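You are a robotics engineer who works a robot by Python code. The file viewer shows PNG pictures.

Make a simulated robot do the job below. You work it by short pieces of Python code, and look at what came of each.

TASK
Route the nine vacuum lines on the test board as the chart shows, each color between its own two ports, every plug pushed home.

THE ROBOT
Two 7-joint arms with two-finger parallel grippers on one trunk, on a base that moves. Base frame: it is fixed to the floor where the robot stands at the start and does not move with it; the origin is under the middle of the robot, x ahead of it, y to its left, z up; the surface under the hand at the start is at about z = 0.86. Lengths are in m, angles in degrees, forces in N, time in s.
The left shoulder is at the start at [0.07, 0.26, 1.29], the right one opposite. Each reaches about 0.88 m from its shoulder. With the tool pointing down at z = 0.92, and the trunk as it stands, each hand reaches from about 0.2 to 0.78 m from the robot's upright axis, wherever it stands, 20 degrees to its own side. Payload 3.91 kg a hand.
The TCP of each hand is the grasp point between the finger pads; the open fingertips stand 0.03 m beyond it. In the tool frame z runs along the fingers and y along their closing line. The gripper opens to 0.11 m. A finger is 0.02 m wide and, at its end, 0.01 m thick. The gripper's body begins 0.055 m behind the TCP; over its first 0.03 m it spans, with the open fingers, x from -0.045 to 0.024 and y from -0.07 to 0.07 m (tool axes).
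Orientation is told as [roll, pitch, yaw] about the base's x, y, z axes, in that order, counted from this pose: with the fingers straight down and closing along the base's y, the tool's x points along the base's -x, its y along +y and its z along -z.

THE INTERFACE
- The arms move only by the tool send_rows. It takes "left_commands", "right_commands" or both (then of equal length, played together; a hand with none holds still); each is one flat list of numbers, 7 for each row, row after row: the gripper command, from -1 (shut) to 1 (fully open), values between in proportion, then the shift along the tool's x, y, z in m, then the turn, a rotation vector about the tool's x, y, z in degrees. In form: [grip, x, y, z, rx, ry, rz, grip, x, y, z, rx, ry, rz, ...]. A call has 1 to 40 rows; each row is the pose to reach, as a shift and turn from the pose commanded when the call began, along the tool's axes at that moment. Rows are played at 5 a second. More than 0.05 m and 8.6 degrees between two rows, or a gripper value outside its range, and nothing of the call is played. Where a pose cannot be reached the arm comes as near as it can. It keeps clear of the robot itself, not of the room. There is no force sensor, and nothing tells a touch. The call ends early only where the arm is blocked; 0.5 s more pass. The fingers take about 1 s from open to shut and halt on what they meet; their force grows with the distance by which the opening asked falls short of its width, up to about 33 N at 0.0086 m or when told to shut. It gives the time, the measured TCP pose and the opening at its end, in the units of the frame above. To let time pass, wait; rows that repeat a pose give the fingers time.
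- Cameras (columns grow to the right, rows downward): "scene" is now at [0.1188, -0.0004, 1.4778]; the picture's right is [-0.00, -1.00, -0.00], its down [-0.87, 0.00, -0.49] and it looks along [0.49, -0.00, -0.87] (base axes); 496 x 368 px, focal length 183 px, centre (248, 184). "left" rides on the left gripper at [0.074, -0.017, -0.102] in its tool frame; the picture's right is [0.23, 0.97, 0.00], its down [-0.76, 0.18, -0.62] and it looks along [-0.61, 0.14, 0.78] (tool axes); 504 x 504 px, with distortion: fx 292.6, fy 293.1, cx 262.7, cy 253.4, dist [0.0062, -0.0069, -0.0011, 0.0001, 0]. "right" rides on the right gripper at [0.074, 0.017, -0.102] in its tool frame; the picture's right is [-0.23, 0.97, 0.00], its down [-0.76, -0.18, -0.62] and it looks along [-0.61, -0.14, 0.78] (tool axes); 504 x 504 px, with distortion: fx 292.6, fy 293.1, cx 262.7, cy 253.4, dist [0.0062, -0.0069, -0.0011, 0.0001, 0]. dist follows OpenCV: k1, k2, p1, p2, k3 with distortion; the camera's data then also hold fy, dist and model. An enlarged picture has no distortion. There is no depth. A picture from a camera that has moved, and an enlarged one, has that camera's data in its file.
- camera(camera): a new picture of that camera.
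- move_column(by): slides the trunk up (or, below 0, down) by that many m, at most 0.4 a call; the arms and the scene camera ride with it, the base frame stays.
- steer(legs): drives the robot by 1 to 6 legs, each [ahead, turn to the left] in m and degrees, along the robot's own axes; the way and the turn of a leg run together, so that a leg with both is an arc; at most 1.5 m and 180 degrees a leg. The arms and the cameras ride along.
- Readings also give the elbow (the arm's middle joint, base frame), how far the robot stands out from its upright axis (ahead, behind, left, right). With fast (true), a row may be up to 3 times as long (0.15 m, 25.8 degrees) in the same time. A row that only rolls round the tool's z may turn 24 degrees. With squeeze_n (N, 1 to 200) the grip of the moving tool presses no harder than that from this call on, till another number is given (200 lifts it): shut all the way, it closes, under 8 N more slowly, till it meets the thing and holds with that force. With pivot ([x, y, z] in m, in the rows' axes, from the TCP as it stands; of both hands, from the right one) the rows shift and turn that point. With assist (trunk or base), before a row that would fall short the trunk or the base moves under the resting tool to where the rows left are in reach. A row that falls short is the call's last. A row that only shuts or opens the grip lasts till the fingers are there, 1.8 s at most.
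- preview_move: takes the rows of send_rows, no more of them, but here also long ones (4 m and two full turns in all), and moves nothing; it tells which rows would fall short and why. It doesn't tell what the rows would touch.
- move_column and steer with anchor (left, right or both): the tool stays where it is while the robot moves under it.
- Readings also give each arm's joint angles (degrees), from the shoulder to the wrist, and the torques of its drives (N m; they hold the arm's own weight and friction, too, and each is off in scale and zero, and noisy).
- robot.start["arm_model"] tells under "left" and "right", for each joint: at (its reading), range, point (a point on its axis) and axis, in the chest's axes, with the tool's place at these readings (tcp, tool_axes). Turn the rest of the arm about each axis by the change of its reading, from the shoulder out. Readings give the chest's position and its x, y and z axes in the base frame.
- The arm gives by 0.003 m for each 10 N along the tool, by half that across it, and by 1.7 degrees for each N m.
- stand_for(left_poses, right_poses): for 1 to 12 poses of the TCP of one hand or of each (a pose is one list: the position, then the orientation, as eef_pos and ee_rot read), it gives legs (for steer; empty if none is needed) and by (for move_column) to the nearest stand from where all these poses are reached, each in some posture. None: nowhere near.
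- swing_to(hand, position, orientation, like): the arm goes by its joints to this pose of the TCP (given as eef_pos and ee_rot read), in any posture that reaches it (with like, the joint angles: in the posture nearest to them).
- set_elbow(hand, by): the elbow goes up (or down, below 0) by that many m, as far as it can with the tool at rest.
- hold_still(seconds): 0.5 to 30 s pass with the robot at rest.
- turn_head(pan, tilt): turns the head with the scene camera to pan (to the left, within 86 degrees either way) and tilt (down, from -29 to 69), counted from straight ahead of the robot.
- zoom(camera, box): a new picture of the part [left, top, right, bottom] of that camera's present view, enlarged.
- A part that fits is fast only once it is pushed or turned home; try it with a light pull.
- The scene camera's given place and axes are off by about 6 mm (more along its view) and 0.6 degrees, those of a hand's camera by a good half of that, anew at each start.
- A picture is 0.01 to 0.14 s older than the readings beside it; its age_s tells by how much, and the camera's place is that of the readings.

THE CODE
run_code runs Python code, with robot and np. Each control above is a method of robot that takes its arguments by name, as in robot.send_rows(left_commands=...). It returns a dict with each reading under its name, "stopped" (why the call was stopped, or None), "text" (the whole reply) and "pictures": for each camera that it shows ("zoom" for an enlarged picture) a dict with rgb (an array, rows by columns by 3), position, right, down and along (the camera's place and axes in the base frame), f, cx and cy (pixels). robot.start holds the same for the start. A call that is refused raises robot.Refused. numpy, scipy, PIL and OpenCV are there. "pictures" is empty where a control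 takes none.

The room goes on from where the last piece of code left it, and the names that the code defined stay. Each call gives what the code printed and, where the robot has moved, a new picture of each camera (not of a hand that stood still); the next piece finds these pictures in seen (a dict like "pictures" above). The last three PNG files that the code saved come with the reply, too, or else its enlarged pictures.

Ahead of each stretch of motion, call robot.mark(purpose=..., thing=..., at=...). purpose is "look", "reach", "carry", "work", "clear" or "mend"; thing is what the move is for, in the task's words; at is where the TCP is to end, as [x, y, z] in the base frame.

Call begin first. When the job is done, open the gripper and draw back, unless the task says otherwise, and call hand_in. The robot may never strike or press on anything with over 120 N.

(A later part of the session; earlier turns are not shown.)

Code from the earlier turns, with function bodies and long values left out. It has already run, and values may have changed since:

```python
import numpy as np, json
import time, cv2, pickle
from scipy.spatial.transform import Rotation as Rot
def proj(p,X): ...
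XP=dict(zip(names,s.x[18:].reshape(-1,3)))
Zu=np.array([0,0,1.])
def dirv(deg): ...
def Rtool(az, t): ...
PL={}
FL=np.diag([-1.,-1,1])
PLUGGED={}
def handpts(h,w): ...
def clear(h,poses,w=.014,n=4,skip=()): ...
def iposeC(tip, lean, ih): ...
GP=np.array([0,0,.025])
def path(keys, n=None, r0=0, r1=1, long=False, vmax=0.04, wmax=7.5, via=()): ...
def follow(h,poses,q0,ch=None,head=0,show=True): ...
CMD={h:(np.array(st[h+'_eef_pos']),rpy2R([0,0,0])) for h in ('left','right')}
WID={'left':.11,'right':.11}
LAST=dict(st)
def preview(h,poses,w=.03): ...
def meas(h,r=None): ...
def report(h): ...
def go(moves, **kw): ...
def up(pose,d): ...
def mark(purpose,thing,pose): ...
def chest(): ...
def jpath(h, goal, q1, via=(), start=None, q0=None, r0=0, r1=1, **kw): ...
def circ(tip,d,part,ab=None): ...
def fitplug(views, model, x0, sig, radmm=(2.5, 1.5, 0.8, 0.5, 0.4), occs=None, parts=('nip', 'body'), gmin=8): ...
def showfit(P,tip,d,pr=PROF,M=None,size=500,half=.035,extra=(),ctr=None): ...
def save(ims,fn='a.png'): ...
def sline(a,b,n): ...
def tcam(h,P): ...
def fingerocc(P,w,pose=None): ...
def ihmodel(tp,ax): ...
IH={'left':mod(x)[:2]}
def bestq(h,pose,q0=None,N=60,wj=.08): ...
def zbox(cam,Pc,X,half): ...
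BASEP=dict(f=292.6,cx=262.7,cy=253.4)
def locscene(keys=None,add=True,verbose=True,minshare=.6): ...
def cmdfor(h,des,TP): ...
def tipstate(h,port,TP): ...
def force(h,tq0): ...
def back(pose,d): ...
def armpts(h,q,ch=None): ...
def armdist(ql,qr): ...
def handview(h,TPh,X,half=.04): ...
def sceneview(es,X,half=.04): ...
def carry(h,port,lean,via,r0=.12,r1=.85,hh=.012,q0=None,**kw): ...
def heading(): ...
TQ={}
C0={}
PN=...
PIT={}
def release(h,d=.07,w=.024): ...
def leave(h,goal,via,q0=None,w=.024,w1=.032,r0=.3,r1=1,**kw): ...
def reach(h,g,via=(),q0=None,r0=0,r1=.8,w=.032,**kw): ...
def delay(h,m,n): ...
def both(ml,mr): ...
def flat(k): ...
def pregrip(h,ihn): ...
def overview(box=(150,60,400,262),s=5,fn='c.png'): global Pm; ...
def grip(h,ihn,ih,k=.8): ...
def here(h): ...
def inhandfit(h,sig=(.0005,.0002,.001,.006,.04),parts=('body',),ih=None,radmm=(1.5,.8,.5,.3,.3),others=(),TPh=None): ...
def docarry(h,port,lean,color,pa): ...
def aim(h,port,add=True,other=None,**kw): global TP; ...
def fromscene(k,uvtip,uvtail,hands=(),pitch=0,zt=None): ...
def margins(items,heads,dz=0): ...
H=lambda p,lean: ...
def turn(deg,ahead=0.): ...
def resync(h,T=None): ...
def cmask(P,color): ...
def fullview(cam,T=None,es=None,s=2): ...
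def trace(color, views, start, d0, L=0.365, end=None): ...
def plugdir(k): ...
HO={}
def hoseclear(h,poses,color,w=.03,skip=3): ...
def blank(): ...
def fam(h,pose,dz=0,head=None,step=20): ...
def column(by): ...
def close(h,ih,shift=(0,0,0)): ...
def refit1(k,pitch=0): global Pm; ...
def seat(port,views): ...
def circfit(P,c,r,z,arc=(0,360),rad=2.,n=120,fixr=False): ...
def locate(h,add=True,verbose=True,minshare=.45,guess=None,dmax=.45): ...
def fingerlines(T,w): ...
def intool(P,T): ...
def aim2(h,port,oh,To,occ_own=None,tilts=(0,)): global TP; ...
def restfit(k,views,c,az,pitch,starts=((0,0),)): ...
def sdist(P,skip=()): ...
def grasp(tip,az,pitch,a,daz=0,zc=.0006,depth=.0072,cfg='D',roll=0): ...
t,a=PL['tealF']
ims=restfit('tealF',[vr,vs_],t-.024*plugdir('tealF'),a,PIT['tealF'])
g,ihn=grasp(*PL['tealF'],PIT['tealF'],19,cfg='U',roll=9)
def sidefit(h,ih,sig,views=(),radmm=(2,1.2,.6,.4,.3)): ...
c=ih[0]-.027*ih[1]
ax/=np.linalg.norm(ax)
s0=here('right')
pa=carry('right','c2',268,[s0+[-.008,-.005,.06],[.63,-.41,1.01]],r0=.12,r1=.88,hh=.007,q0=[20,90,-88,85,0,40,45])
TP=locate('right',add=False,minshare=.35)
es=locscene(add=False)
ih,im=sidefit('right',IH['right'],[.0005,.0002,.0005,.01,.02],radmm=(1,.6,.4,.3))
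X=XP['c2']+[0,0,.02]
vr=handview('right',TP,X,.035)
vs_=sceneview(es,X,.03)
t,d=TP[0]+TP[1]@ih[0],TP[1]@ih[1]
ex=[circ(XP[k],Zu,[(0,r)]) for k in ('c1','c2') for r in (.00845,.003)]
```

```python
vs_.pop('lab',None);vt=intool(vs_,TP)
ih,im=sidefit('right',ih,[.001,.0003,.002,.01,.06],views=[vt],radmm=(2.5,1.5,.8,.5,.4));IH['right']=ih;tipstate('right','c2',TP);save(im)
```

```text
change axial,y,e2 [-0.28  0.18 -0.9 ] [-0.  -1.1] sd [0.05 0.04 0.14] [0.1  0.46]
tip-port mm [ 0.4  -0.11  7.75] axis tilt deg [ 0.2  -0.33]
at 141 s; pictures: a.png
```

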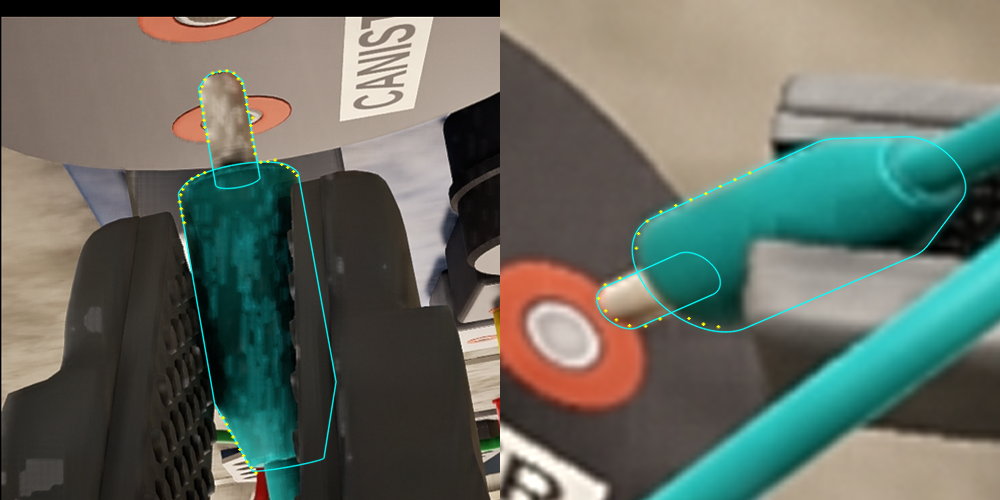

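```python
def insert(h,port,lean,color,over=.013,refit=True):
    global TP
    c0=cmdfor(h,iposeC(XP[port]+[0,0,.002],lean,IH[h]),TP);c0=up(c0,-.002);C0[h]=c0
    ps=[up(c0,d) for d in (.003,0,-.004,-.009,-.014,-.020,-.0122-over)]
    mark('work','push %s plug home in %s'%(color,PN[port]),up(c0,-.0122))
    go({h:(ps,0.)})
    T2=locate(h,add=False,guess=meas(h),verbose=False,minshare=.4);t=tipstate(h,port,T2);print('force',force(h,TQ[h]).round(1))
    dz=meas(h)[0][2]-CMD[h][0][2];TP=T2
    if t[2]>-.0105 or dz>over+.004: print('NOT HOME?');return False
    mark('work','light pull on %s plug in %s'%(color,PN[port]),up(c0,-.0122))
    go({h:([up(c0,d) for d in (-.018,-.012,-.009)],0.)})
    T2=locate(h,add=False,guess=meas(h),verbose=True,minshare=.4)
    if refit: ih,im=inhandfit(h);IH[h]=ih
    t=tipstate(h,port,T2);print('force',force(h,TQ[h]).round(1));TP=T2
    if t[2]<-.0112: PLUGGED[port]=color;return True
    return False
print(insert('right','c2',268,'teal',refit=False))
vr=handview('right',TP,XP['c2']+[0,0,.012],.03)
save([showfit(vr,XP['c2']-[0,0,.0121],-Zu,size=700,half=.025,ctr=XP['c2']+[0,0,.012])])
```

```text
right t 142.5 pos [ 0.5709 -0.355   0.971 ] err mm [-0.1 -1.9 13.1] deg [ 1.01 -0.54  0.04] open 0.0117 q [ 17  87 -76  78   0  49  42] chest z 1.3994 stopped None
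tip-port mm [ -0.28   0.18 -12.17] axis tilt deg [0.63 1.01]
force [-2.5 -2.8 28.8]
right t 143.3 pos [ 0.5724 -0.3522  0.971 ] err mm [ 1.4  0.9 -3.1] deg [-0.16  0.24 -0.05] open 0.0117 q [ 17  88 -76  80  -2  46  42] chest z 1.399 stopped None
locate right true-cmd mm [ 0.28  1.15 -2.66] deg [-0.12  0.02 -0.08] c2(0.46,0.8) r2(1.00,0.7) p1(1.00,0.3) p2(0.97,0.8) tank(0.64,1.1)
tip-port mm [ -0.34   0.13 -12.15] axis tilt deg [-0.16 -0.24]
force [-0.2  0.3 -5.6]
True
at 143 s; pictures: scene, right, a.png
```

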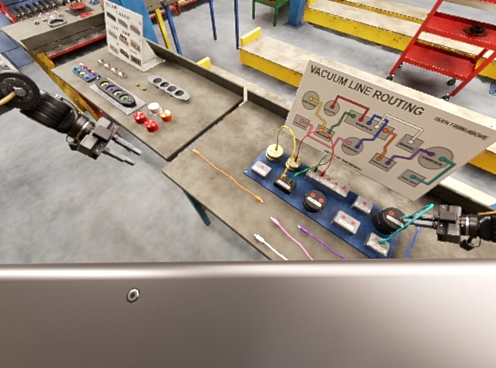

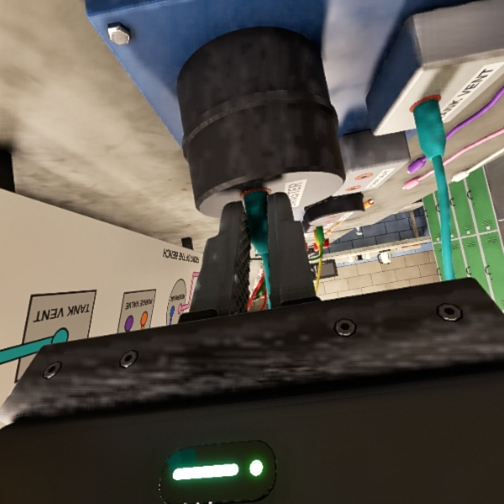

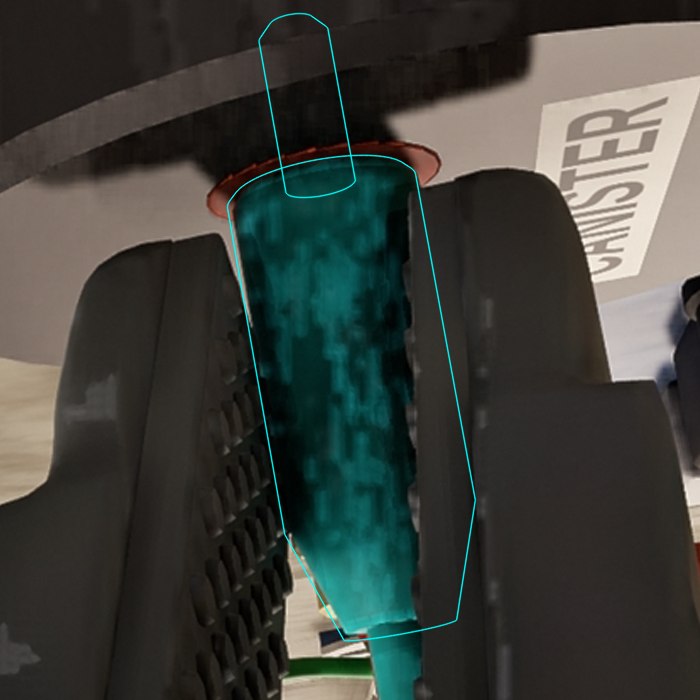

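```python
n0=up(C0['right'],-.0125);e=(back(n0,.11)[0]+np.array([-.03,0,0]),n0[1])
pa=[n0,n0]+path([n0,e],via=[n0[0]+n0[1]@GP-.05*n0[1][:,2]],vmax=.03);print(preview('right',pa),clear('right',pa[3:],.024))
mark('clear','teal line at canister right port',e)
go({'right':(pa,[0.,.024]+[.026]*(len(pa)-2))})
def turn(deg,anchor=None):
    c0,R0_=chest();kw={} if anchor is None else dict(anchor=anchor)
    r=robot.steer(legs=[[0.,float(deg)]],**kw);LAST.update(r);c1,R1_=chest();dR=R1_@R0_.T
    for h in CMD:
        if anchor not in (h,'both'):
            p=dR@CMD[h][0];p[2]=CMD[h][0][2];a=np.arctan2(dR[1,0],dR[0,0]);CMD[h]=(p,Rot.from_euler('z',a).as_matrix()@CMD[h][1])
        report(h)
    print(r['robot x, y, heading'],r['chest position'],round(heading(),2),r['stopped'])
gw=grasp(*flat('whiteL'),45)[0]
mark('reach','white line, left plug (turn the base toward it)',gw)
turn(-35,'right')
overview((100,90,420,262),4)
```

```text
every row is in reach finger-plug_c2 8mm@0, finger-can 16mm@0, body-plug_c2 84mm@0, finger-board 87mm@0
right t 145.8 pos [ 0.5381 -0.435   1.0449] err mm [ 0.2 -0.7  0.1] deg [-0.08 -0.24 -0.16] open 0.0255 q [ 20 100 -90  82  15  56  49] chest z 1.3988 stopped None
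left t 147.8 pos [0.3035 0.5286 1.1311] err mm [ 1.1 -0.4  1.1] deg [-0.05  0.22 -0.1 ] open 0.0313 q [ 84  62 -92  88 -69  37  21] chest z 1.399 stopped None
right t 147.8 pos [ 0.5395 -0.4353  1.0447] err mm [ 1.6 -1.  -0.1] deg [ 0.23 -0.11 -0.12] open 0.0255 q [ 14  95 -62  81 -18  55  33] chest z 1.399 stopped None
[0.0049, -0.0005, 23.6] [0.0006, -0.001, 1.399] 23.49 None
at 148 s; pictures: scene, right, left, c.png
```

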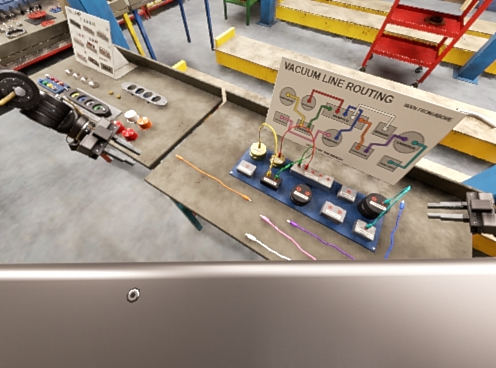

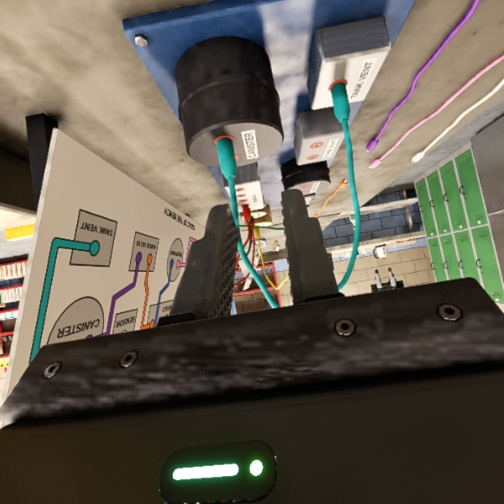

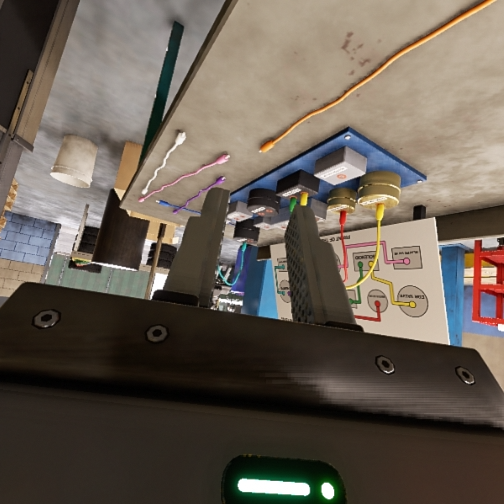

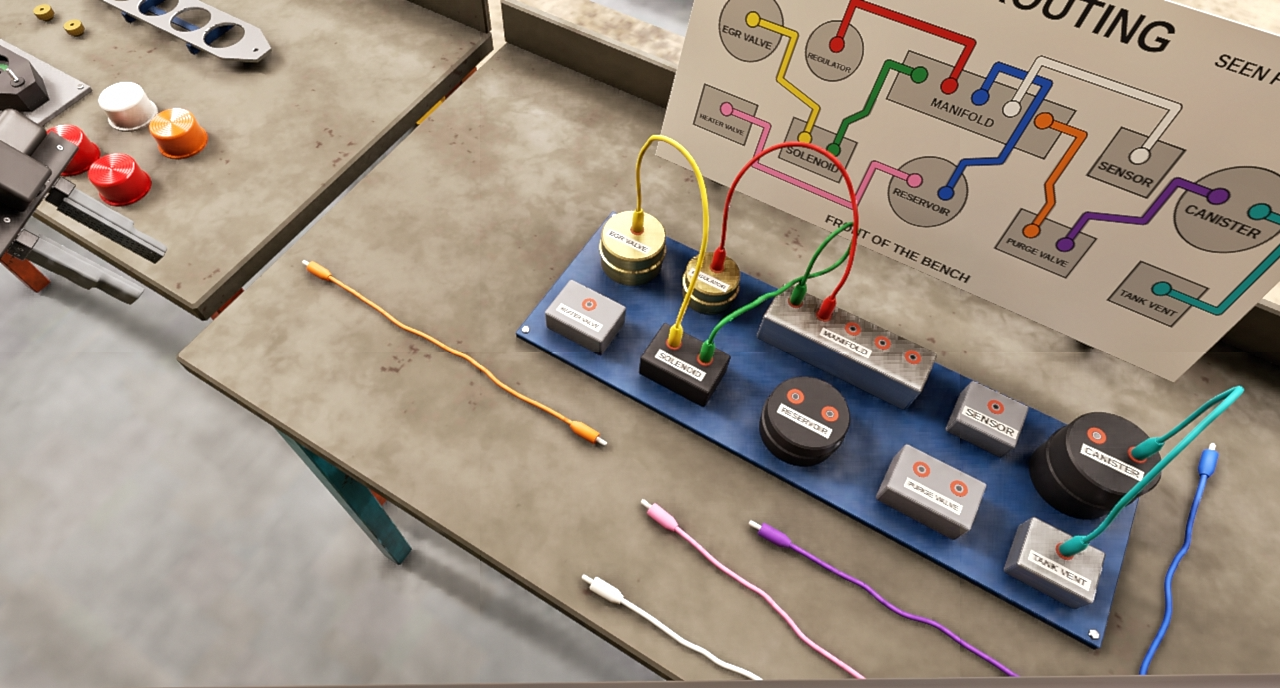

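```python
save([refit1('whiteL')])
g,ihn=grasp(*flat('whiteL'),45);fam('right',g,step=25)
mr=reach('right',g,via=[[.40,-.40,1.05],[.32,-.15,1.02]],q0=[50,20,-90,100,-35,-25,60],r0=.05,r1=.8)
for hd in (23.5,10,0,-8): print('m4',hd);fam('right',iposeC(XP['m4']-[0,0,.012],180,ihn),head=hd,step=45)
```

```text
whiteL [0.2762 0.1203 0.867 ] 82.0 moved mm [0.  0.2 0.4]
   28 [-24   5 -16 116 -42 -48   0] elbow [-0.05 -0.28  1.04]
   27 [-13  23 -41 117 -21 -45  11] elbow [ 0.01 -0.39  1.05]
   6 [-27 -17  10 115 -65 -54 -12] elbow [-0.06 -0.15  1.06]
   27 [ 18  35 -89 117  10 -44  28] elbow [ 0.17 -0.45  1.09]
   27 [  35   32 -115  117   25  -46   36] elbow [ 0.25 -0.44  1.12]
   6 [  51   22 -141  116   43  -48   45] elbow [ 0.33 -0.39  1.15]
reach right 24 margin 27 [ 16.  35. -86. 117.   8. -44.  27.] right hand would fall short: row 14, 15, 16, 17 (row 14: joint 4 at its end (1 is at the shoulder); short by 0.012 m and 0.0 degrees; another posture of the arm reaches the last pose; with assist the robot looks for a place from which the rows are in reach)
  follow right: n 24, max err 0.0144, min margin 0@13, max step 9, end [  8  34 -75 117   1 -44  23] elbow [ 0.29 -0.36  1.07]
  finger-table 52mm@20, cam-table 85mm@20, finger-plug_c2 91mm@0, finger-can 101mm@0 | finger-table 1mm@0, cam-table 33mm@0, body-table 51mm@0, wrist-table 82mm@0
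m4 23.5
   17 [  1  -6  -3 108  47 -57 154] elbow [ 0.11 -0.22  1.02]
   36 [  20   38  -62  108   44  -76 -136] elbow [ 0.19 -0.47  1.11]
   35 [ 38  47 -78 109 -11 -78 -72] elbow [ 0.25 -0.52  1.18]
   36 [ 56  44 -95 108 -46 -75 -27] elbow [ 0.31 -0.5   1.23]
   8 [  82   25 -139  107  -55  -64   20] elbow [ 0.41 -0.4   1.33]
m4 10
   14 [  8  -9 -17  96  45 -55 157] elbow [ 0.15 -0.2   1.03]
   42 [  28   26  -63   98   24  -73 -130] elbow [ 0.25 -0.4   1.09]
   46 [ 60  29 -97  97 -38 -69 -41] elbow [ 0.37 -0.42  1.22]
   9 [  84   11 -138   96  -45  -56    6] elbow [ 0.44 -0.31  1.34]
m4 0
   10 [ 13 -13 -24  87  40 -53 160] elbow [ 0.18 -0.16  1.05]
   38 [  33   15  -65   89   13  -69 -127] elbow [ 0.28 -0.34  1.09]
   43 [ 48  20 -82  89 -17 -69 -81] elbow [ 0.35 -0.36  1.16]
   36 [  70   13 -111   87  -39  -60  -33] elbow [ 0.42 -0.32  1.26]
m4 -8
   7 [ 16 -16 -30  78  36 -52 165] elbow [ 0.2  -0.14  1.06]
   29 [  33    6  -64   81   12  -65 -134] elbow [ 0.29 -0.27  1.09]
   33 [ 50  10 -83  80 -16 -64 -87] elbow [ 0.36 -0.3   1.16]
   27 [  69    4 -112   79  -34  -55  -41] elbow [ 0.42 -0.26  1.26]
at 148 s; pictures: scene, a.png
```

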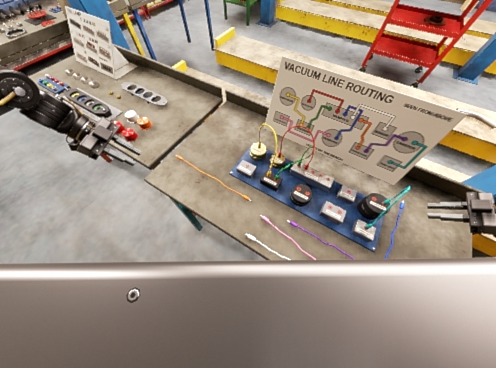

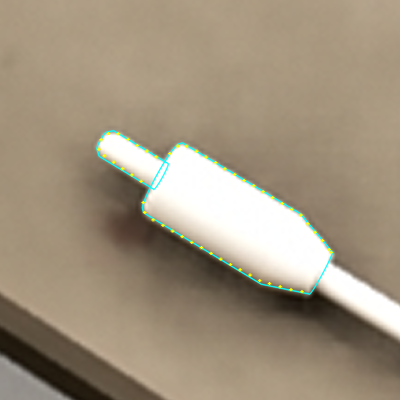

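```python
resync('left');TR=locate('right');CMD['right']=(CMD['right'][0]+.7*(TR[0]-CMD['right'][0]),CMD['right'][1]);es=locscene()
V=[fullview('scene',es=es),fullview('right',TR),fullview('left',CMD['left'])]
HO['teal']=trace('teal',V[:2],XP['tank']+[0,0,.032],Zu,end=XP['c2']+[0,0,.032]);print(HO['teal'][::3].round(3))
for via in ([[.38,-.39,1.0],[.345,-.15,.955]],[[.40,-.39,1.0],[.37,-.15,.965]]):
    mr=reach('right',g,via=via,q0=[18,35,-89,117,10,-44,28],r0=.05,r1=.75);print(hoseclear('right',mr[0],'teal',skip=0))
blank()
```

```text
resync left [ 0.8 -0.4  0.6]
locate right true-cmd mm [0.86 1.08 0.28] deg [-0.   -0.01 -0.12] c2(0.68,0.5) p1(1.00,0.2) p2(1.00,0.4) tank(0.69,0.7)
scene fix [-0.18 -0.03 -0.07  0.01  0.    0.  ] 16 ports, max res 0.4
trace teal cost 38.8
[[ 0.468 -0.295  0.933]
 [ 0.47  -0.29   0.962]
 [ 0.473 -0.285  0.992]
 [ 0.473 -0.281  1.021]
 [ 0.48  -0.275  1.05 ]
 [ 0.495 -0.282  1.074]
 [ 0.518 -0.291  1.091]
 [ 0.544 -0.303  1.096]
 [ 0.56  -0.317  1.077]
 [ 0.568 -0.331  1.051]
 [ 0.571 -0.336  1.023]
 [ 0.57  -0.341  0.993]
 [ 0.564 -0.342  0.964]]
reach right 24 margin 27 [ 19.  35. -91. 117.  11. -44.  28.] every row is in reach
  follow right: n 24, max err 0.0000, min margin 10@16, max step 8, end [  7  34 -74 117   1 -44  23] elbow [ 0.29 -0.36  1.07]
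  finger-table 50mm@20, finger-tank 81mm@9, cam-table 82mm@20, finger-plug_tank 83mm@8 | finger-table 1mm@0, cam-table 33mm@0, body-table 51mm@0, wrist-table 82mm@0
{'finger': 68, 'body': 69, 'cam': 143, 'wrist': 99}
reach right 24 margin 27 [ 17.  35. -89. 117.  10. -44.  27.] every row is in reach
  follow right: n 24, max err 0.0000, min margin 10@16, max step 8, end [  6  33 -72 117   0 -44  22] elbow [ 0.28 -0.36  1.07]
  finger-table 50mm@20, finger-plug_tank 64mm@8, finger-purge 73mm@11, finger-tank 75mm@9 | finger-table 1mm@0, cam-table 33mm@0, body-table 51mm@0, wrist-table 82mm@0
{'finger': 59, 'body': 45, 'cam': 119, 'wrist': 80}
at 148 s; pictures: scene, a.png
```

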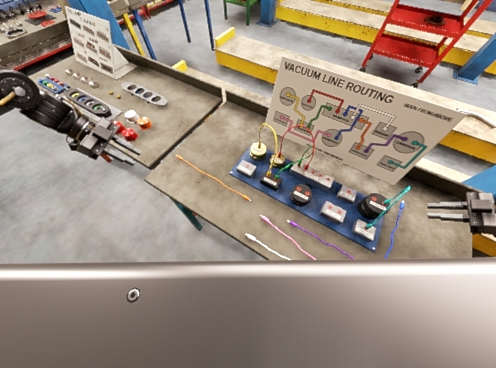

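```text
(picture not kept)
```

```python
def armhose(h,Q,color):
    return int(1000*min((np.linalg.norm(armpts(h,q)[:18,None,:3]-HO[color],axis=2)-armpts(h,q)[:18,None,3]).min() for q in Q))
print('arm-teal mm',armhose('right',mr[2],'teal'))
mark('reach','white line, left plug',g)
go({'right':mr[:2]})
ih,im=pregrip('right',ihn);save([im])
```

```text
arm-teal mm 91
right t 153.1 pos [0.2713 0.0768 0.8902] err mm [ 1.1 -0.4  1.1] deg [-0.02 -0.14 -0.17] open 0.0318 q [ 14  35 -84 117   7 -44  26] chest z 1.3996 stopped None
inhand change axial,y,e2 [-0.15  1.41 -1.26] tilt [-0.52 -0.58] sd [0.32 0.05 0.1 ] [0.1 0.2]
at 153 s; pictures: scene, right, a.png
```

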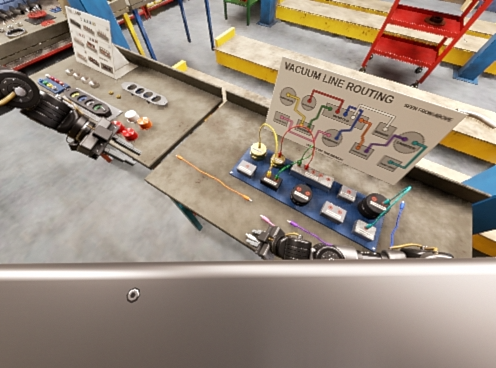

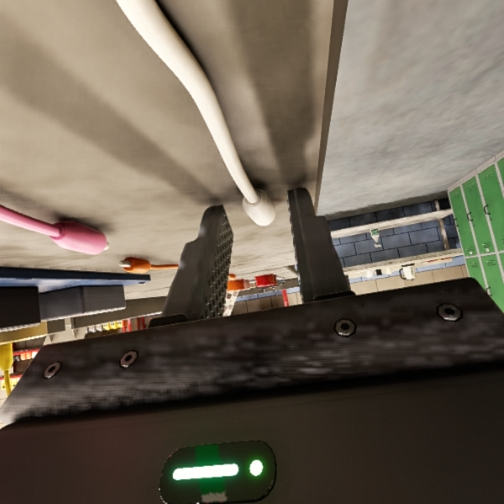

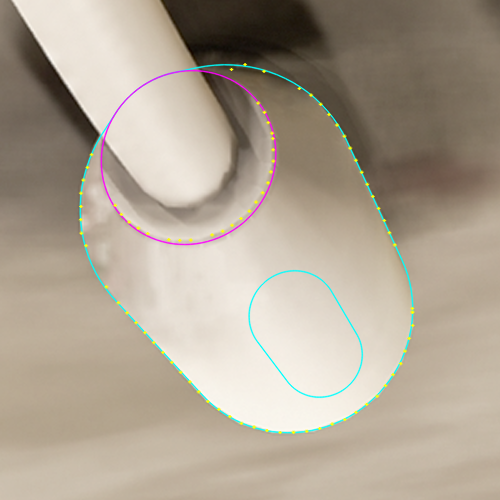

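```python
im=grip('right',ihn,ih,.85);s0=here('right');CMD['right']=up(CMD['right'],.0008)
pa=carry('right','m4',168,[s0+[.015,0,.05],[.40,.05,.975],[.53,-.045,.995]],r0=.2,r1=.92,hh=.007,q0=[38,47,-78,109,-11,-78,-72])
txt=preview('right',pa+[up(pa[-1],-.015),up(pa[-1],-.031)],0);print(txt);save([im])
Q=[x[0] for x in follow('right',pa,LAST['right_joint angles'],chest()[0],heading())];print('arm-teal',armhose('right',Q,'teal'))
```

```text
shift mm [-1.2  0.  -1.1]
right t 153.8 pos [0.2719 0.0773 0.8899] err mm [2.9 0.  1.9] deg [ 0.07 -0.22 -0.24] open 0.0122 q [ 14  35 -84 117   7 -44  26] chest z 1.3997 stopped None
inhand change axial,y,e2 [ 0.03  0.02 -0.37] tilt [-0.44  0.38] sd [0.24 0.05 0.07] [0.14 0.13]
carry 22 margin 24 [ 29.  40. -60. 109. -11. -91. -77.] every row is in reach
  follow right: n 22, max err 0.0000, min margin 4@15, max step 10, end [  84   17 -138  105  -76  -53   49] elbow [ 0.54 -0.15  1.34]
 hand finger-man 22mm@19, finger-plug_m2 44mm@19, finger-table 55mm@0, body-res 60mm@19
 plug [5, 24, 52, 72, 84, 92, 97, 89, 78, 70, 61, 55, 53, 53, 53, 53, 52, 48, 42, 32, 13, 6]
 home finger-man 3mm@0, finger-plug_m2 40mm@0, body-res 41mm@0, finger-board 50mm@0
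every row is in reach
  follow right: n 22, max err 0.0000, min margin 4@15, max step 10, end [  84   17 -138  105  -76  -53   49] elbow [ 0.54 -0.15  1.34]
arm-teal 56
at 154 s; pictures: scene, right, a.png
```

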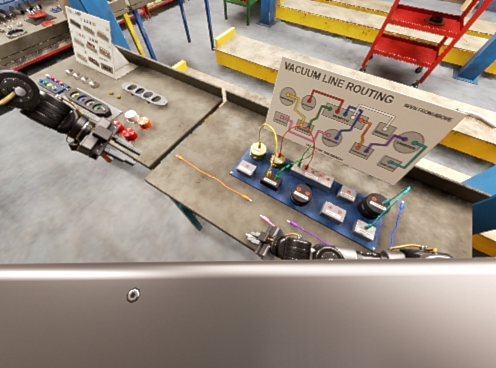

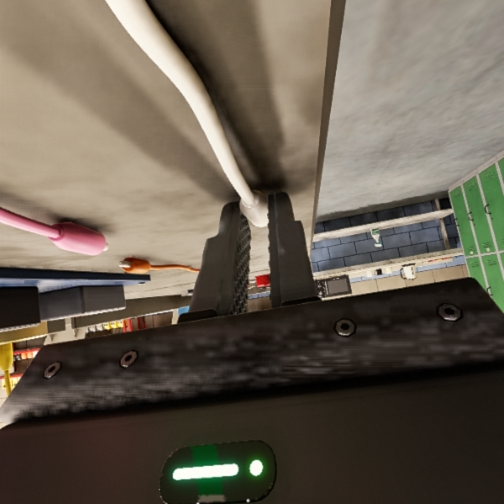

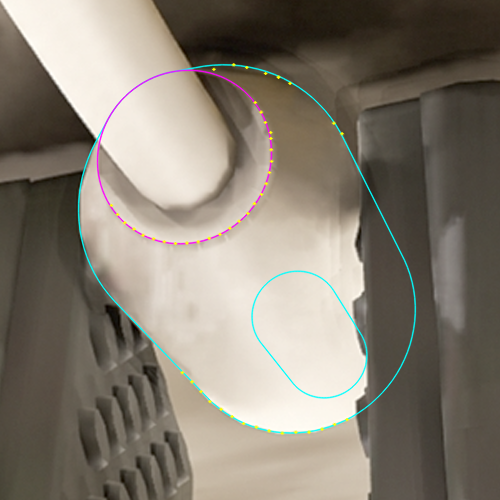

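```python
pa=carry('right','m4',180,[s0+[.015,0,.05],[.41,.055,.97],[.54,-.04,.99]],r0=.22,r1=.95,hh=.007,q0=[38,47,-78,109,-11,-78,-72])
assert preview('right',pa+[up(pa[-1],-.015),up(pa[-1],-.032)],0).startswith('every')
docarry('right','m4',180,'white',pa);aim('right','m4')
```

```text
carry 23 margin 32 [ 33.  47. -66. 112. -20. -80. -72.] every row is in reach
  follow right: n 23, max err 0.0000, min margin 10@20, max step 10, end [  71   37 -113  109  -66  -70    5] elbow [ 0.52 -0.28  1.28]
 hand finger-man 22mm@20, finger-plug_m2 43mm@20, finger-res 53mm@9, finger-table 54mm@0
 plug [5, 23, 52, 71, 81, 88, 93, 82, 71, 63, 57, 52, 49, 49, 49, 49, 48, 48, 43, 39, 30, 13, 6]
 home finger-man 3mm@0, body-res 41mm@0, finger-plug_m2 43mm@0, finger-res 49mm@0
right t 158.9 pos [ 0.6001 -0.0849  0.9673] err mm [ 2.4 -0.6  0.5] deg [ 0.16 -0.4   0.07] open 0.0121 q [  73   37 -115  110  -66  -70    7] chest z 1.3959 stopped None
locate right true-cmd mm [0.9  0.32 0.64] deg [ 0.11 -0.04  0.06] m1(0.68,0.3) m2(0.69,0.1) m3(0.53,0.3) sen(1.00,0.1)
inhand change axial,y,e2 [ 0.01  0.06 -0.01] tilt [-0.21  0.3 ] sd [0.15 0.04 0.05] [0.15 0.13]
tip-port mm [0.8  0.47 7.65] axis tilt deg [-0.26  0.32]
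at 159 s; pictures: scene, right, a.png
```

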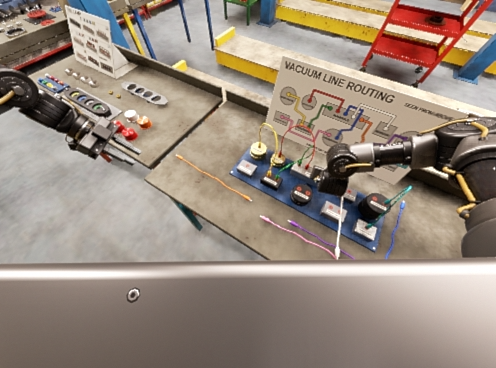

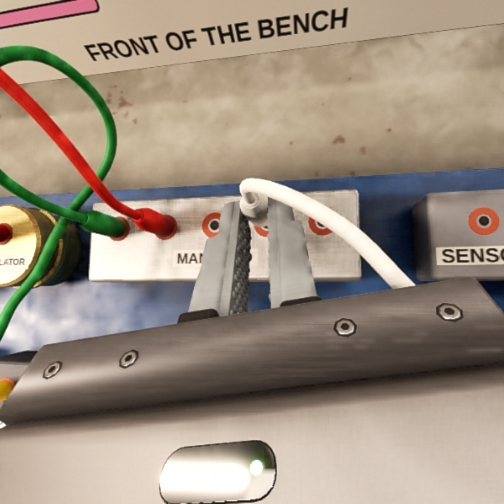

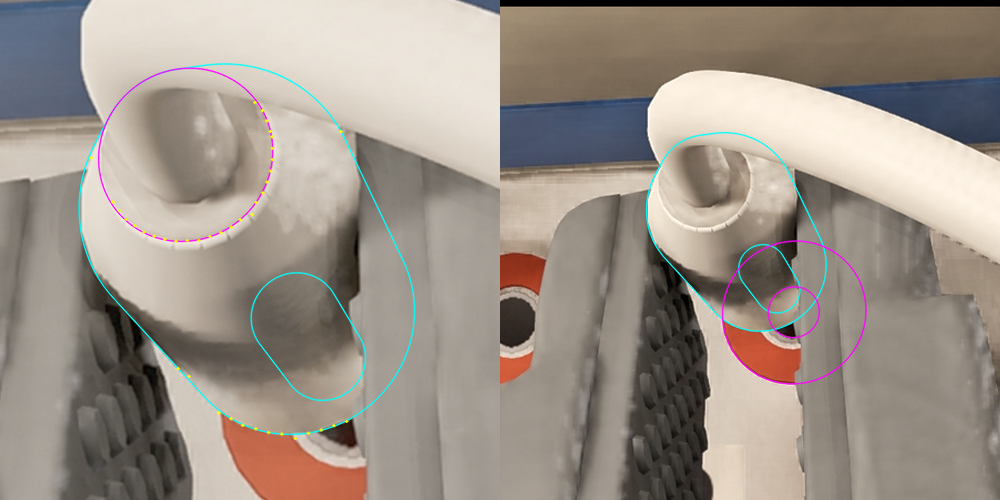

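```python
print(insert('right','m4',180,'white'))
overview((250,180,420,266),6)
```

```text
right t 160.9 pos [ 0.5979 -0.0854  0.9463] err mm [ 1.2 -0.8 12.4] deg [ 0.02 -2.05 -0.37] open 0.0121 q [  72   35 -120  106  -55  -72    0] chest z 1.3983 stopped None
tip-port mm [  0.39   0.07 -12.09] axis tilt deg [ 2.   -0.04]
force [-3.5 -2.3 27.6]
right t 161.8 pos [ 0.5987 -0.0844  0.9473] err mm [ 2.   0.2 -2.8] deg [-0.02  0.25  0.03] open 0.0121 q [  72   36 -118  107  -59  -70    2] chest z 1.3969 stopped None
locate right true-cmd mm [ 1.3   0.45 -2.27] deg [ 0.04 -0.   -0.11] m1(0.68,0.1) m2(0.68,0.1) m3(1.00,0.2) m5(0.56,0.5)
inhand change axial,y,e2 [ 0.02 -0.02  0.04] tilt [-0.05  0.19] sd [0.15 0.04 0.05] [0.13 0.12]
tip-port mm [  0.05   0.05 -12.05] axis tilt deg [-0.48 -0.04]
force [-0.5  0.5 -5.1]
True
at 162 s; pictures: scene, right, c.png
```

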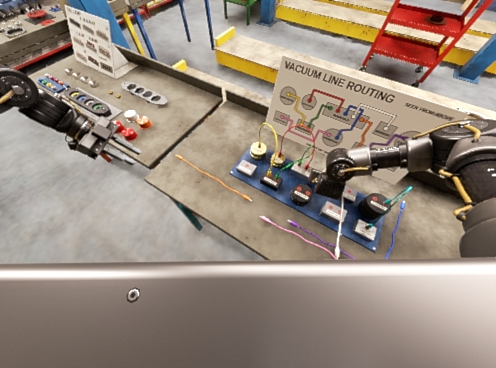

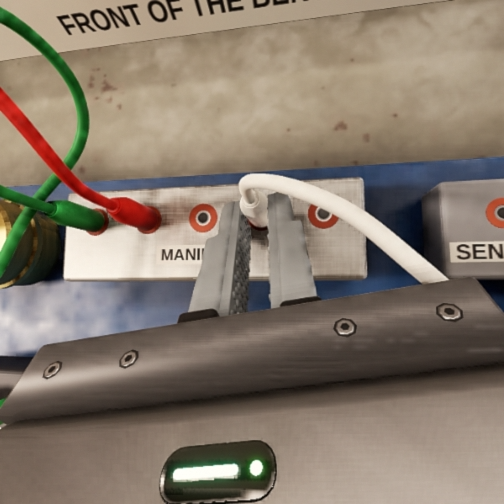

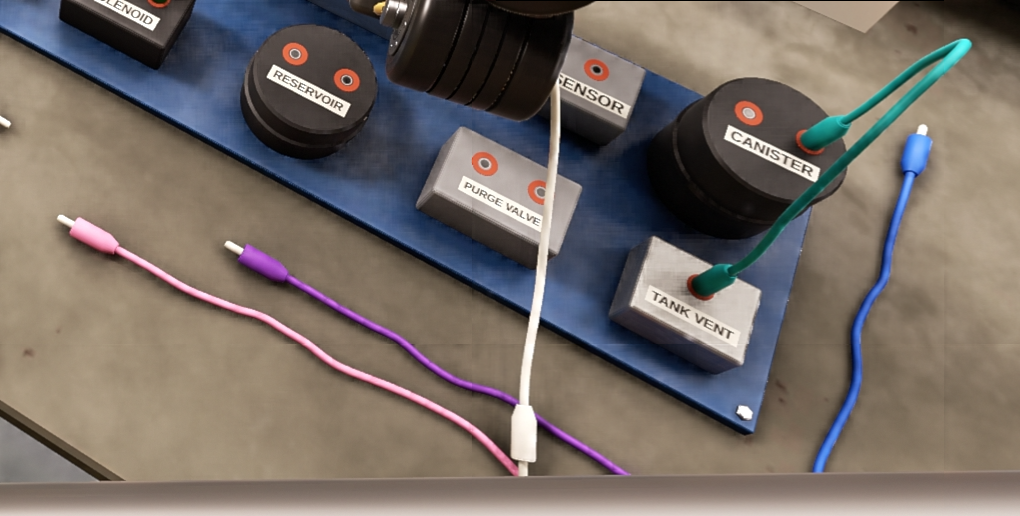

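```python
def rel(x,y,z,az,a,hd=None):
    hd=heading() if hd is None else hd;Q=Rot.from_euler('z',hd,degrees=True).as_matrix();return Q@np.array([x,y,z]),Rtool(az+hd,a)@FL
def move(h,goal,via=(),q0=None,w=.032,**kw):
    q1,mg=bestq(h,goal,q0=q0);pa=jpath(h,goal,q1,via=via,**kw)
    print('move',h,len(pa),'margin',round(mg),q1.round(),preview(h,pa));o=follow(h,pa,LAST[h+'_joint angles'],chest()[0],heading());print(' ',clear(h,pa,w))
    return pa,list(np.linspace(WID[h],w,len(pa))),[x[0] for x in o]
wr=rel(.43,-.29,1.18,100,38);wl=rel(.39,.17,1.11,250,35)
mr=leave('right',wr,[],q0=[90,55,-100,112,-55,20,55],r0=.25);print(armhose('right',mr[2],'teal'))
ml=move('left',wl,q0=[80,45,-100,110,-55,25,30]);ml=delay('left',ml,len(mr[0])-len(ml[0]));both(ml,mr)
assert preview('right',mr[0]).startswith('every') and preview('left',ml[0]).startswith('every')
mark('clear','white line at manifold port 4',wr)
go({'left':ml[:2],'right':mr[:2]})
robot.mark(purpose='reach',thing='white line, free plug (turn the base toward it)',at=[.36,-.205,.9])
turn(-51.5)
overview((90,90,400,266),4)
```

```text
leave right 19 margin 25 [ 97.  65. -99. 116. -59.  29.  48.] every row is in reach
  follow right: n 19, max err 0.0000, min margin 0@4, max step 28, end [  99   65 -103  116  -57   29   48] elbow [ 0.47 -0.44  1.42]
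  finger-plug_m4 34mm@0, finger-man 38mm@0, finger-res 48mm@0, finger-plug_m2 56mm@0
100
move left 9 margin 20 [ 84.  49. -96. 124. -55.  11.  55.] every row is in reach
  follow left: n 9, max err 0.0000, min margin 17@0, max step 7, end [ 84  49 -95 124 -55  11  55] elbow [0.1  0.62 1.36]
  finger-table 219mm@8, finger-heat 272mm@8, cam-table 276mm@8, body-table 281mm@8
arms apart 0.39 @ 12
left t 166.3 pos [0.2893 0.3121 1.1101] err mm [-0.4  0.6  0.1] deg [0.07 0.42 0.29] open 0.0313 q [ 78  49 -88 123 -60  11  54] chest z 1.3994 stopped None
right t 166.3 pos [ 0.5121 -0.0953  1.1793] err mm [ 2.1 -1.  -0.7] deg [-0.04  0.07 -0.06] open 0.0321 q [ 101   65 -106  116  -55   29   48] chest z 1.3994 stopped None
left t 169.3 pos [ 0.4254 -0.0349  1.1105] err mm [1.2 1.5 0.5] deg [ 0.18  0.29 -0.27] open 0.0313 q [ 78  49 -88 123 -61  11  54] chest z 1.4 stopped None
right t 169.3 pos [ 0.2396 -0.4622  1.1793] err mm [ 0.1 -2.7 -0.7] deg [ 0.09 -0.03 -0.24] open 0.0321 q [ 101   65 -106  116  -55   29   48] chest z 1.4 stopped None
[-0.0005, 0.0028, -28.7] [0.0, 0.0002, 1.4] -28.57 None
at 169 s; pictures: scene, right, left, c.png
```

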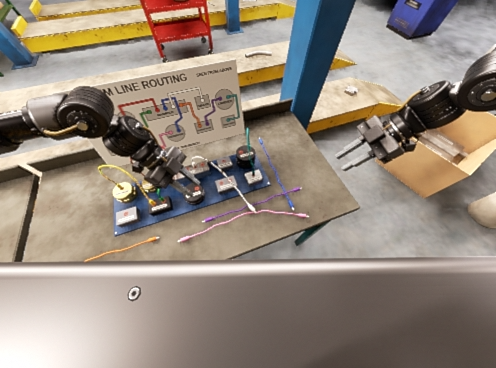

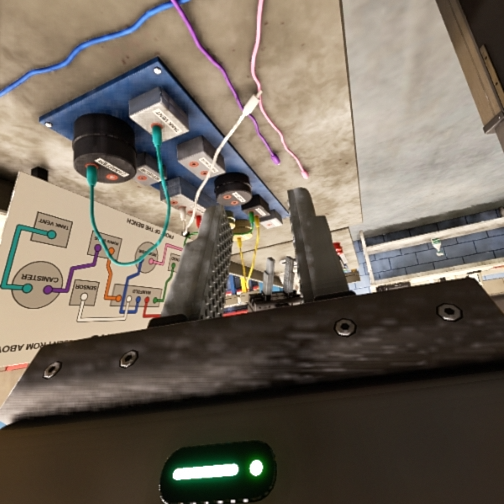

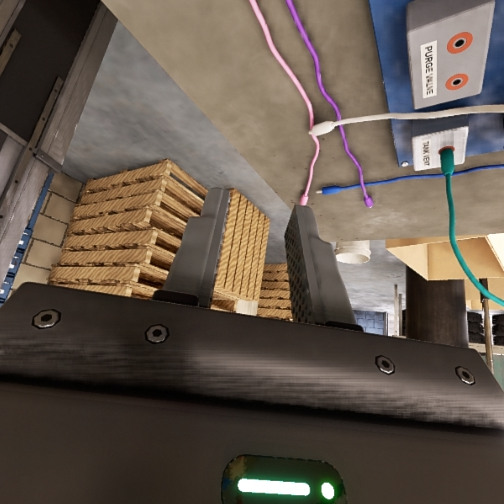

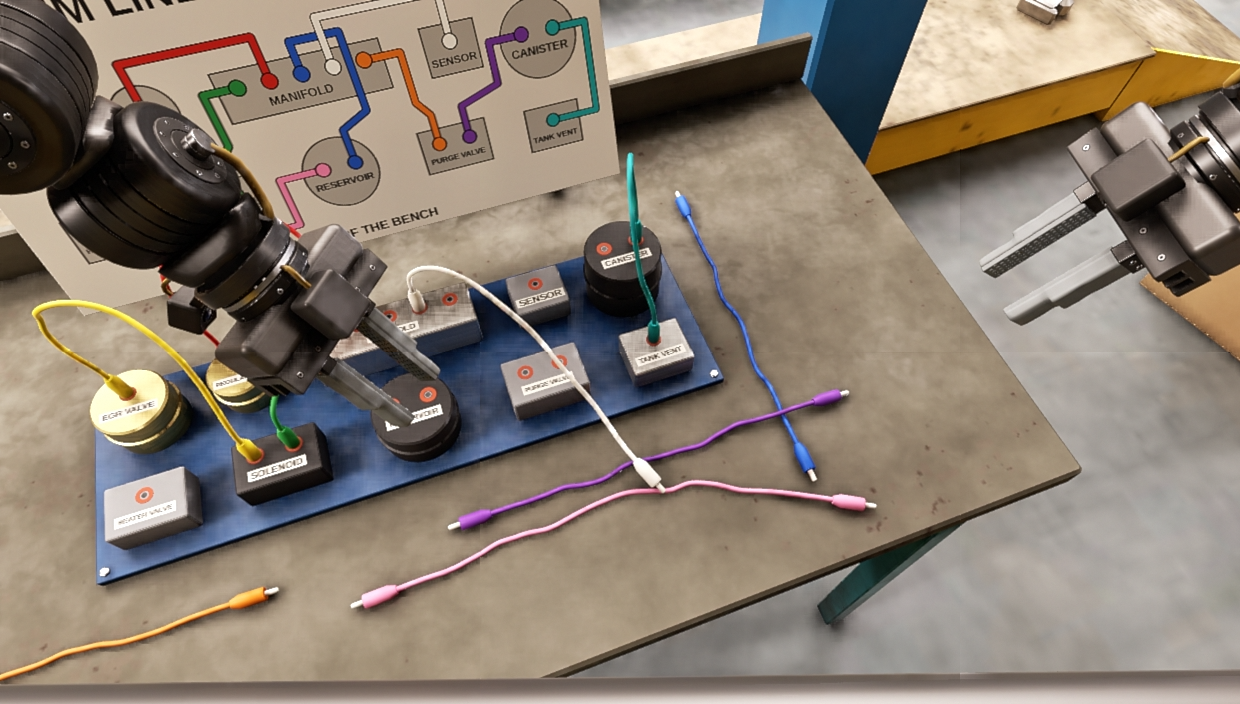

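```python
for h in ('left','right'):
    print(h,CMD[h][0].round(4),meas(h)[0].round(4),np.degrees(Rot.from_matrix(meas(h)[1]@CMD[h][1].T).as_rotvec()).round(2),np.round(LAST[h+'_joint angles']))
print(heading(),chest()[0]);print(PL);print(PIT);print(HO.keys())
overview((90,90,400,266),4)
```

```text
left [ 0.4242 -0.0364  1.11  ] [ 0.4254 -0.0349  1.1105] [ 0.18  0.29 -0.27] [ 78.  49. -88. 123. -61.  11.  54.]
right [ 0.2395 -0.4595  1.18  ] [ 0.2396 -0.4622  1.1793] [ 0.09 -0.03 -0.24] [ 101.   65. -106.  116.  -55.   29.   48.]
-28.57433543626235 [0.0e+00 2.0e-04 1.4e+00]
{'orangeL': (array([0.49630947, 0.58860697, 0.86658593]), np.float64(79.32294960948013)), 'orangeR': (array([0.41498439, 0.15210906, 0.86658593]), np.float64(-100.34066818818219)), 'redL': (array([0.40928317, 0.12819562, 0.86658593]), np.float64(140.034790549025)), 'redR': (array([ 0.37139825, -0.31716495,  0.86658593]), np.float64(-98.66330912438806)), 'purpleL': (array([ 0.39223017, -0.01406166,  0.86658593]), np.float64(81.10079196390942)), 'purpleR': (array([ 0.32133819, -0.46213765,  0.86658593]), np.float64(-101.30940451854826)), 'pinkL': (array([0.37082316, 0.09431602, 0.86658593]), np.float64(71.90503512860779)), 'pinkR': (array([ 0.20145022, -0.42244554,  0.86658593]), np.float64(-108.01201704192877)), 'greenL': (array([0.34532101, 0.33360632, 0.86251204]), np.float64(145.34693919935938)), 'greenR': (array([ 0.28752024, -0.06435531,  0.8673059 ]), np.float64(-95.73834090326436)), 'yellowL': (array([0.37824175, 0.42779562, 0.86237935]), np.float64(123.91883944570583)), 'yellowR': (array([0.27169248, 0.16255395, 0.86698616]), np.float64(-98.80623573414368)), 'whiteL': (array([0.27621265, 0.12028556, 0.86698616]), np.float64(82.03060864335471)), 'whiteR': (array([ 0.21248527, -0.31935401,  0.86658593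]), np.float64(-98.2616808837577)), 'blueN': (array([ 0.2542354 , -0.36713723,  0.86658593]), np.float64(169.34597923557624)), 'tealN': (array([ 0.35728222, -0.45098155,  0.86658593]), np.float64(170.90856327156897)), 'tealF': (array([ 0.72331051, -0.48284492,  0.86212307]), np.float64(-44.46345494387979)), 'blueF': (array([ 0.67000687, -0.44811635,  0.86658593]), np.float64(-10.983254578663834))}
{'greenR': np.float64(-1.2234428457869546), 'greenL': np.float64(-21.042998164269598), 'yellowR': 0, 'yellowL': np.float64(-19.63179078201157), 'tealF': np.float64(-23.708907082833782), 'whiteL': 0}
dict_keys(['green', 'red', 'yellow', 'teal'])
at 169 s; pictures: c.png
```

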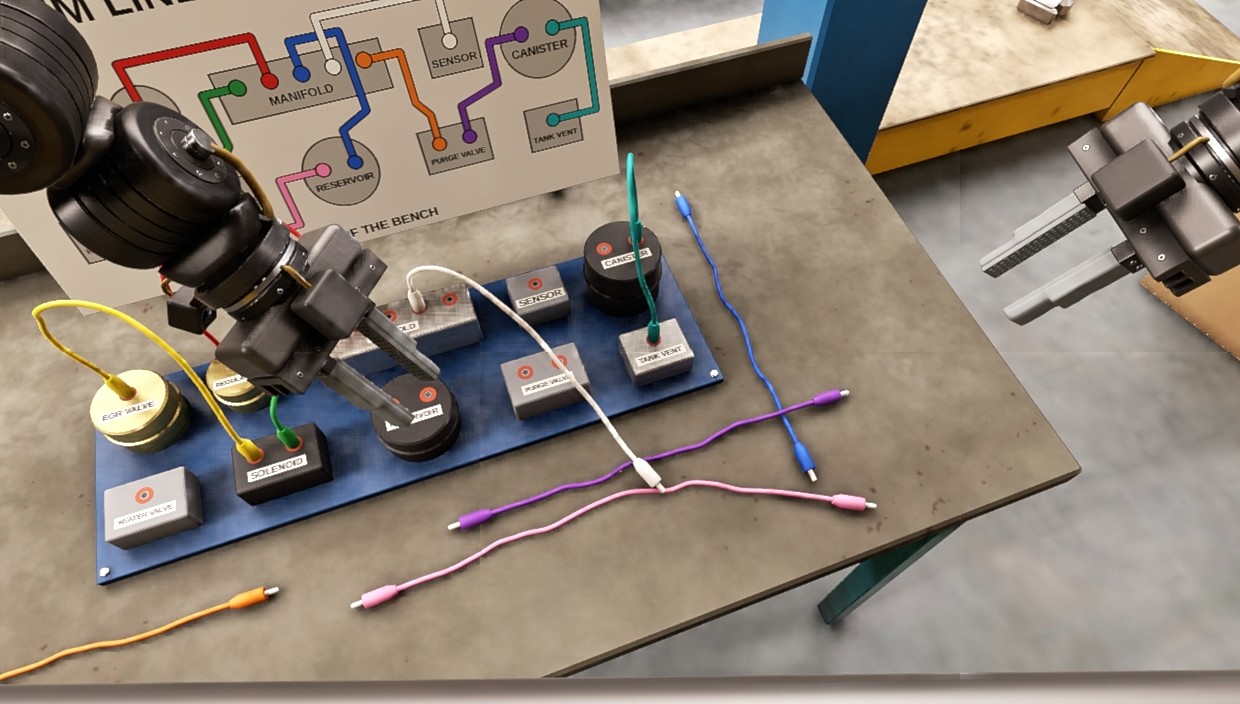

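```python
resync('left');resync('right')
TL=locate('left',add=False,dmax=.75);TR=locate('right',add=False,dmax=.75)
ims=fromscene('whiteR',(663,491),(637,461),hands=[('left',TL),('right',TR)],pitch=-17)
save(ims)
```

```text
resync left [-0.2  0.9 -0. ]
resync right [ 1.  -2.6 -0.3]
locate left true-cmd mm [-0.57  0.33 -0.88] deg [ 0.06  0.07 -0.24] p1(1.00,0.4) p2(1.00,0.3) tank(0.68,0.6)
locate right true-cmd mm [-0.1   1.16 -0.5 ] deg [-0.05  0.02 -0.07] m3(0.71,0.3) m4(0.71,0.1) m5(0.83,0.1) sen(1.00,0.5) c1(1.00,0.2) c2(0.69,0.2) r1(1.00,0.2) r2(1.00,0.1) p1(0.74,0.2) p2(1.00,0.4) tank(0.68,0.5)
plug tip [ 0.3198 -0.2233  0.8667] mid z-ZP mm 7.0 az -164.0 pitch -17.6 sd [0.04 0.02 0.02] [0.1 0.1]
at 169 s; pictures: a.png
```

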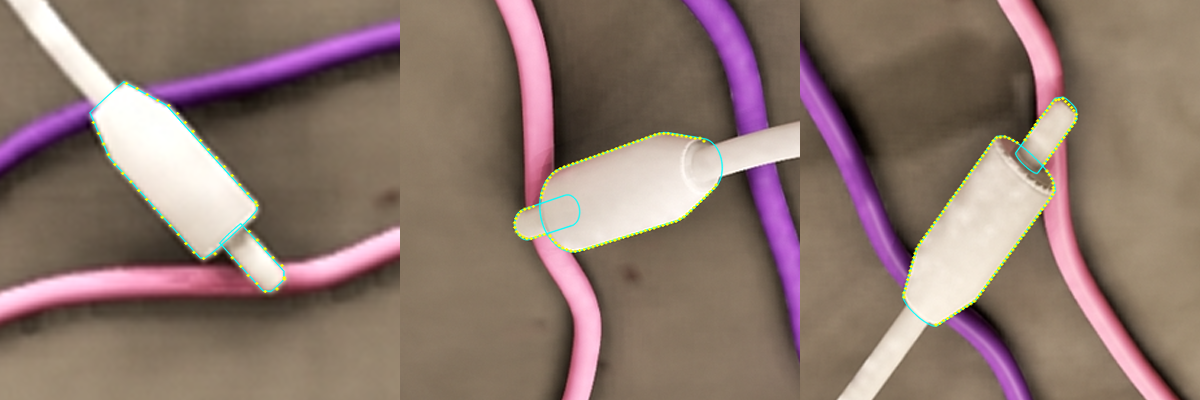

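```python
t,az=PL['whiteR'];pt=PIT['whiteR']
for a in (18,22,26,30):
    g,ihn=grasp(t,az,pt,a,zc=.0052)
    q,mg=bestq('left',g,q0=[50,25,-90,105,-40,-15,45])
    print(a,g[0].round(4),None if q is None else q.round(),round(mg,1),ihn[0].round(4),ihn[1].round(3),clear('left',[g],.032))
g,ihn=grasp(t,az,pt,24,zc=.0052)
fam('left',g)
D=handpts('left',.032);print({k:v.shape for k,v in D.items()})
```

```text
18 [ 0.3504 -0.2146  0.901 ] [  69.    2. -109.   78.  -57.   -2.   30.] 25.0 [-0.0197 -0.      0.0425] [-0.813 -0.     0.583] finger-table 9mm@0, body-tank 56mm@0, cam-purge 56mm@0, finger-board 58mm@0
22 [ 0.3518 -0.2142  0.9007] [  67.    3. -107.   77.  -57.    2.   26.] 26.4 [-0.0181  0.      0.044 ] [-0.77  -0.     0.638] finger-table 9mm@0, cam-purge 48mm@0, body-tank 51mm@0, finger-board 57mm@0
26 [ 0.3531 -0.2138  0.9002] [  67.    4. -107.   75.  -56.    6.   24.] 27.4 [-0.0164 -0.      0.0453] [-0.724 -0.     0.69 ] finger-table 9mm@0, cam-purge 39mm@0, body-tank 46mm@0, finger-board 56mm@0
30 [ 0.3543 -0.2135  0.8995] [  66.    5. -105.   72.  -56.   10.   20.] 28.3 [-0.0147  0.      0.0463] [-0.674 -0.     0.739] finger-table 8mm@0, cam-purge 30mm@0, body-tank 40mm@0, body-purge 53mm@0
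   4 [  14  -18  -24   80   37 -111 -143] elbow [0.18 0.13 1.06]
   10 [ 55   5 -83  70 -74 -10  13] elbow [0.38 0.26 1.19]
   27 [  68    4 -108   76  -55    5   26] elbow [0.42 0.26 1.25]
   18 [  78   -1 -129   80  -35   13   39] elbow [0.44 0.23 1.3 ]
{'finger': (688, 3), 'body': (766, 3), 'cam': (172, 3), 'wrist': (100, 3)}
at 169 s; pictures: none, as the robot has not moved
```

```python
es=locscene(add=False,verbose=False)
V=[fullview('scene',es=es),fullview('left',TL),fullview('right',TR)]
d=dirv(az)*np.cos(np.radians(pt))+Zu*np.sin(np.radians(pt))
HO['white']=trace('white',V,t-.046*d,-d,end=XP['m4']+[0,0,.034])
print(HO['white'][::3].round(3))
ims=[]
for v in V:
    im=v['rgb'].copy()
    for u in proj(v,HO['white']): cv2.circle(im,tuple(int(x) for x in u),2,(255,0,0),-1)
    ims.append(cv2.resize(im,(int(im.shape[1]*600/im.shape[0]),600)))
save(ims)
```

```text
trace white cost 619.5
[[ 0.362 -0.211  0.881]
 [ 0.39  -0.205  0.891]
 [ 0.415 -0.2    0.905]
 [ 0.438 -0.202  0.89 ]
 [ 0.453 -0.207  0.865]
 [ 0.475 -0.191  0.861]
 [ 0.477 -0.167  0.877]
 [ 0.48  -0.151  0.902]
 [ 0.482 -0.129  0.922]
 [ 0.484 -0.111  0.945]
 [ 0.487 -0.092  0.968]
 [ 0.489 -0.072  0.991]
 [ 0.491 -0.053  1.014]]
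at 169 s; pictures: none, as the robot has not moved
```

```python
from PIL import Image
Image.fromarray(V[1]['rgb']).save('b.png');Image.fromarray(V[2]['rgb']).save('d.png');Image.fromarray(V[0]['rgb']).save('e.png')
```

```text
at 169 s; pictures: b.png, d.png, e.png
```

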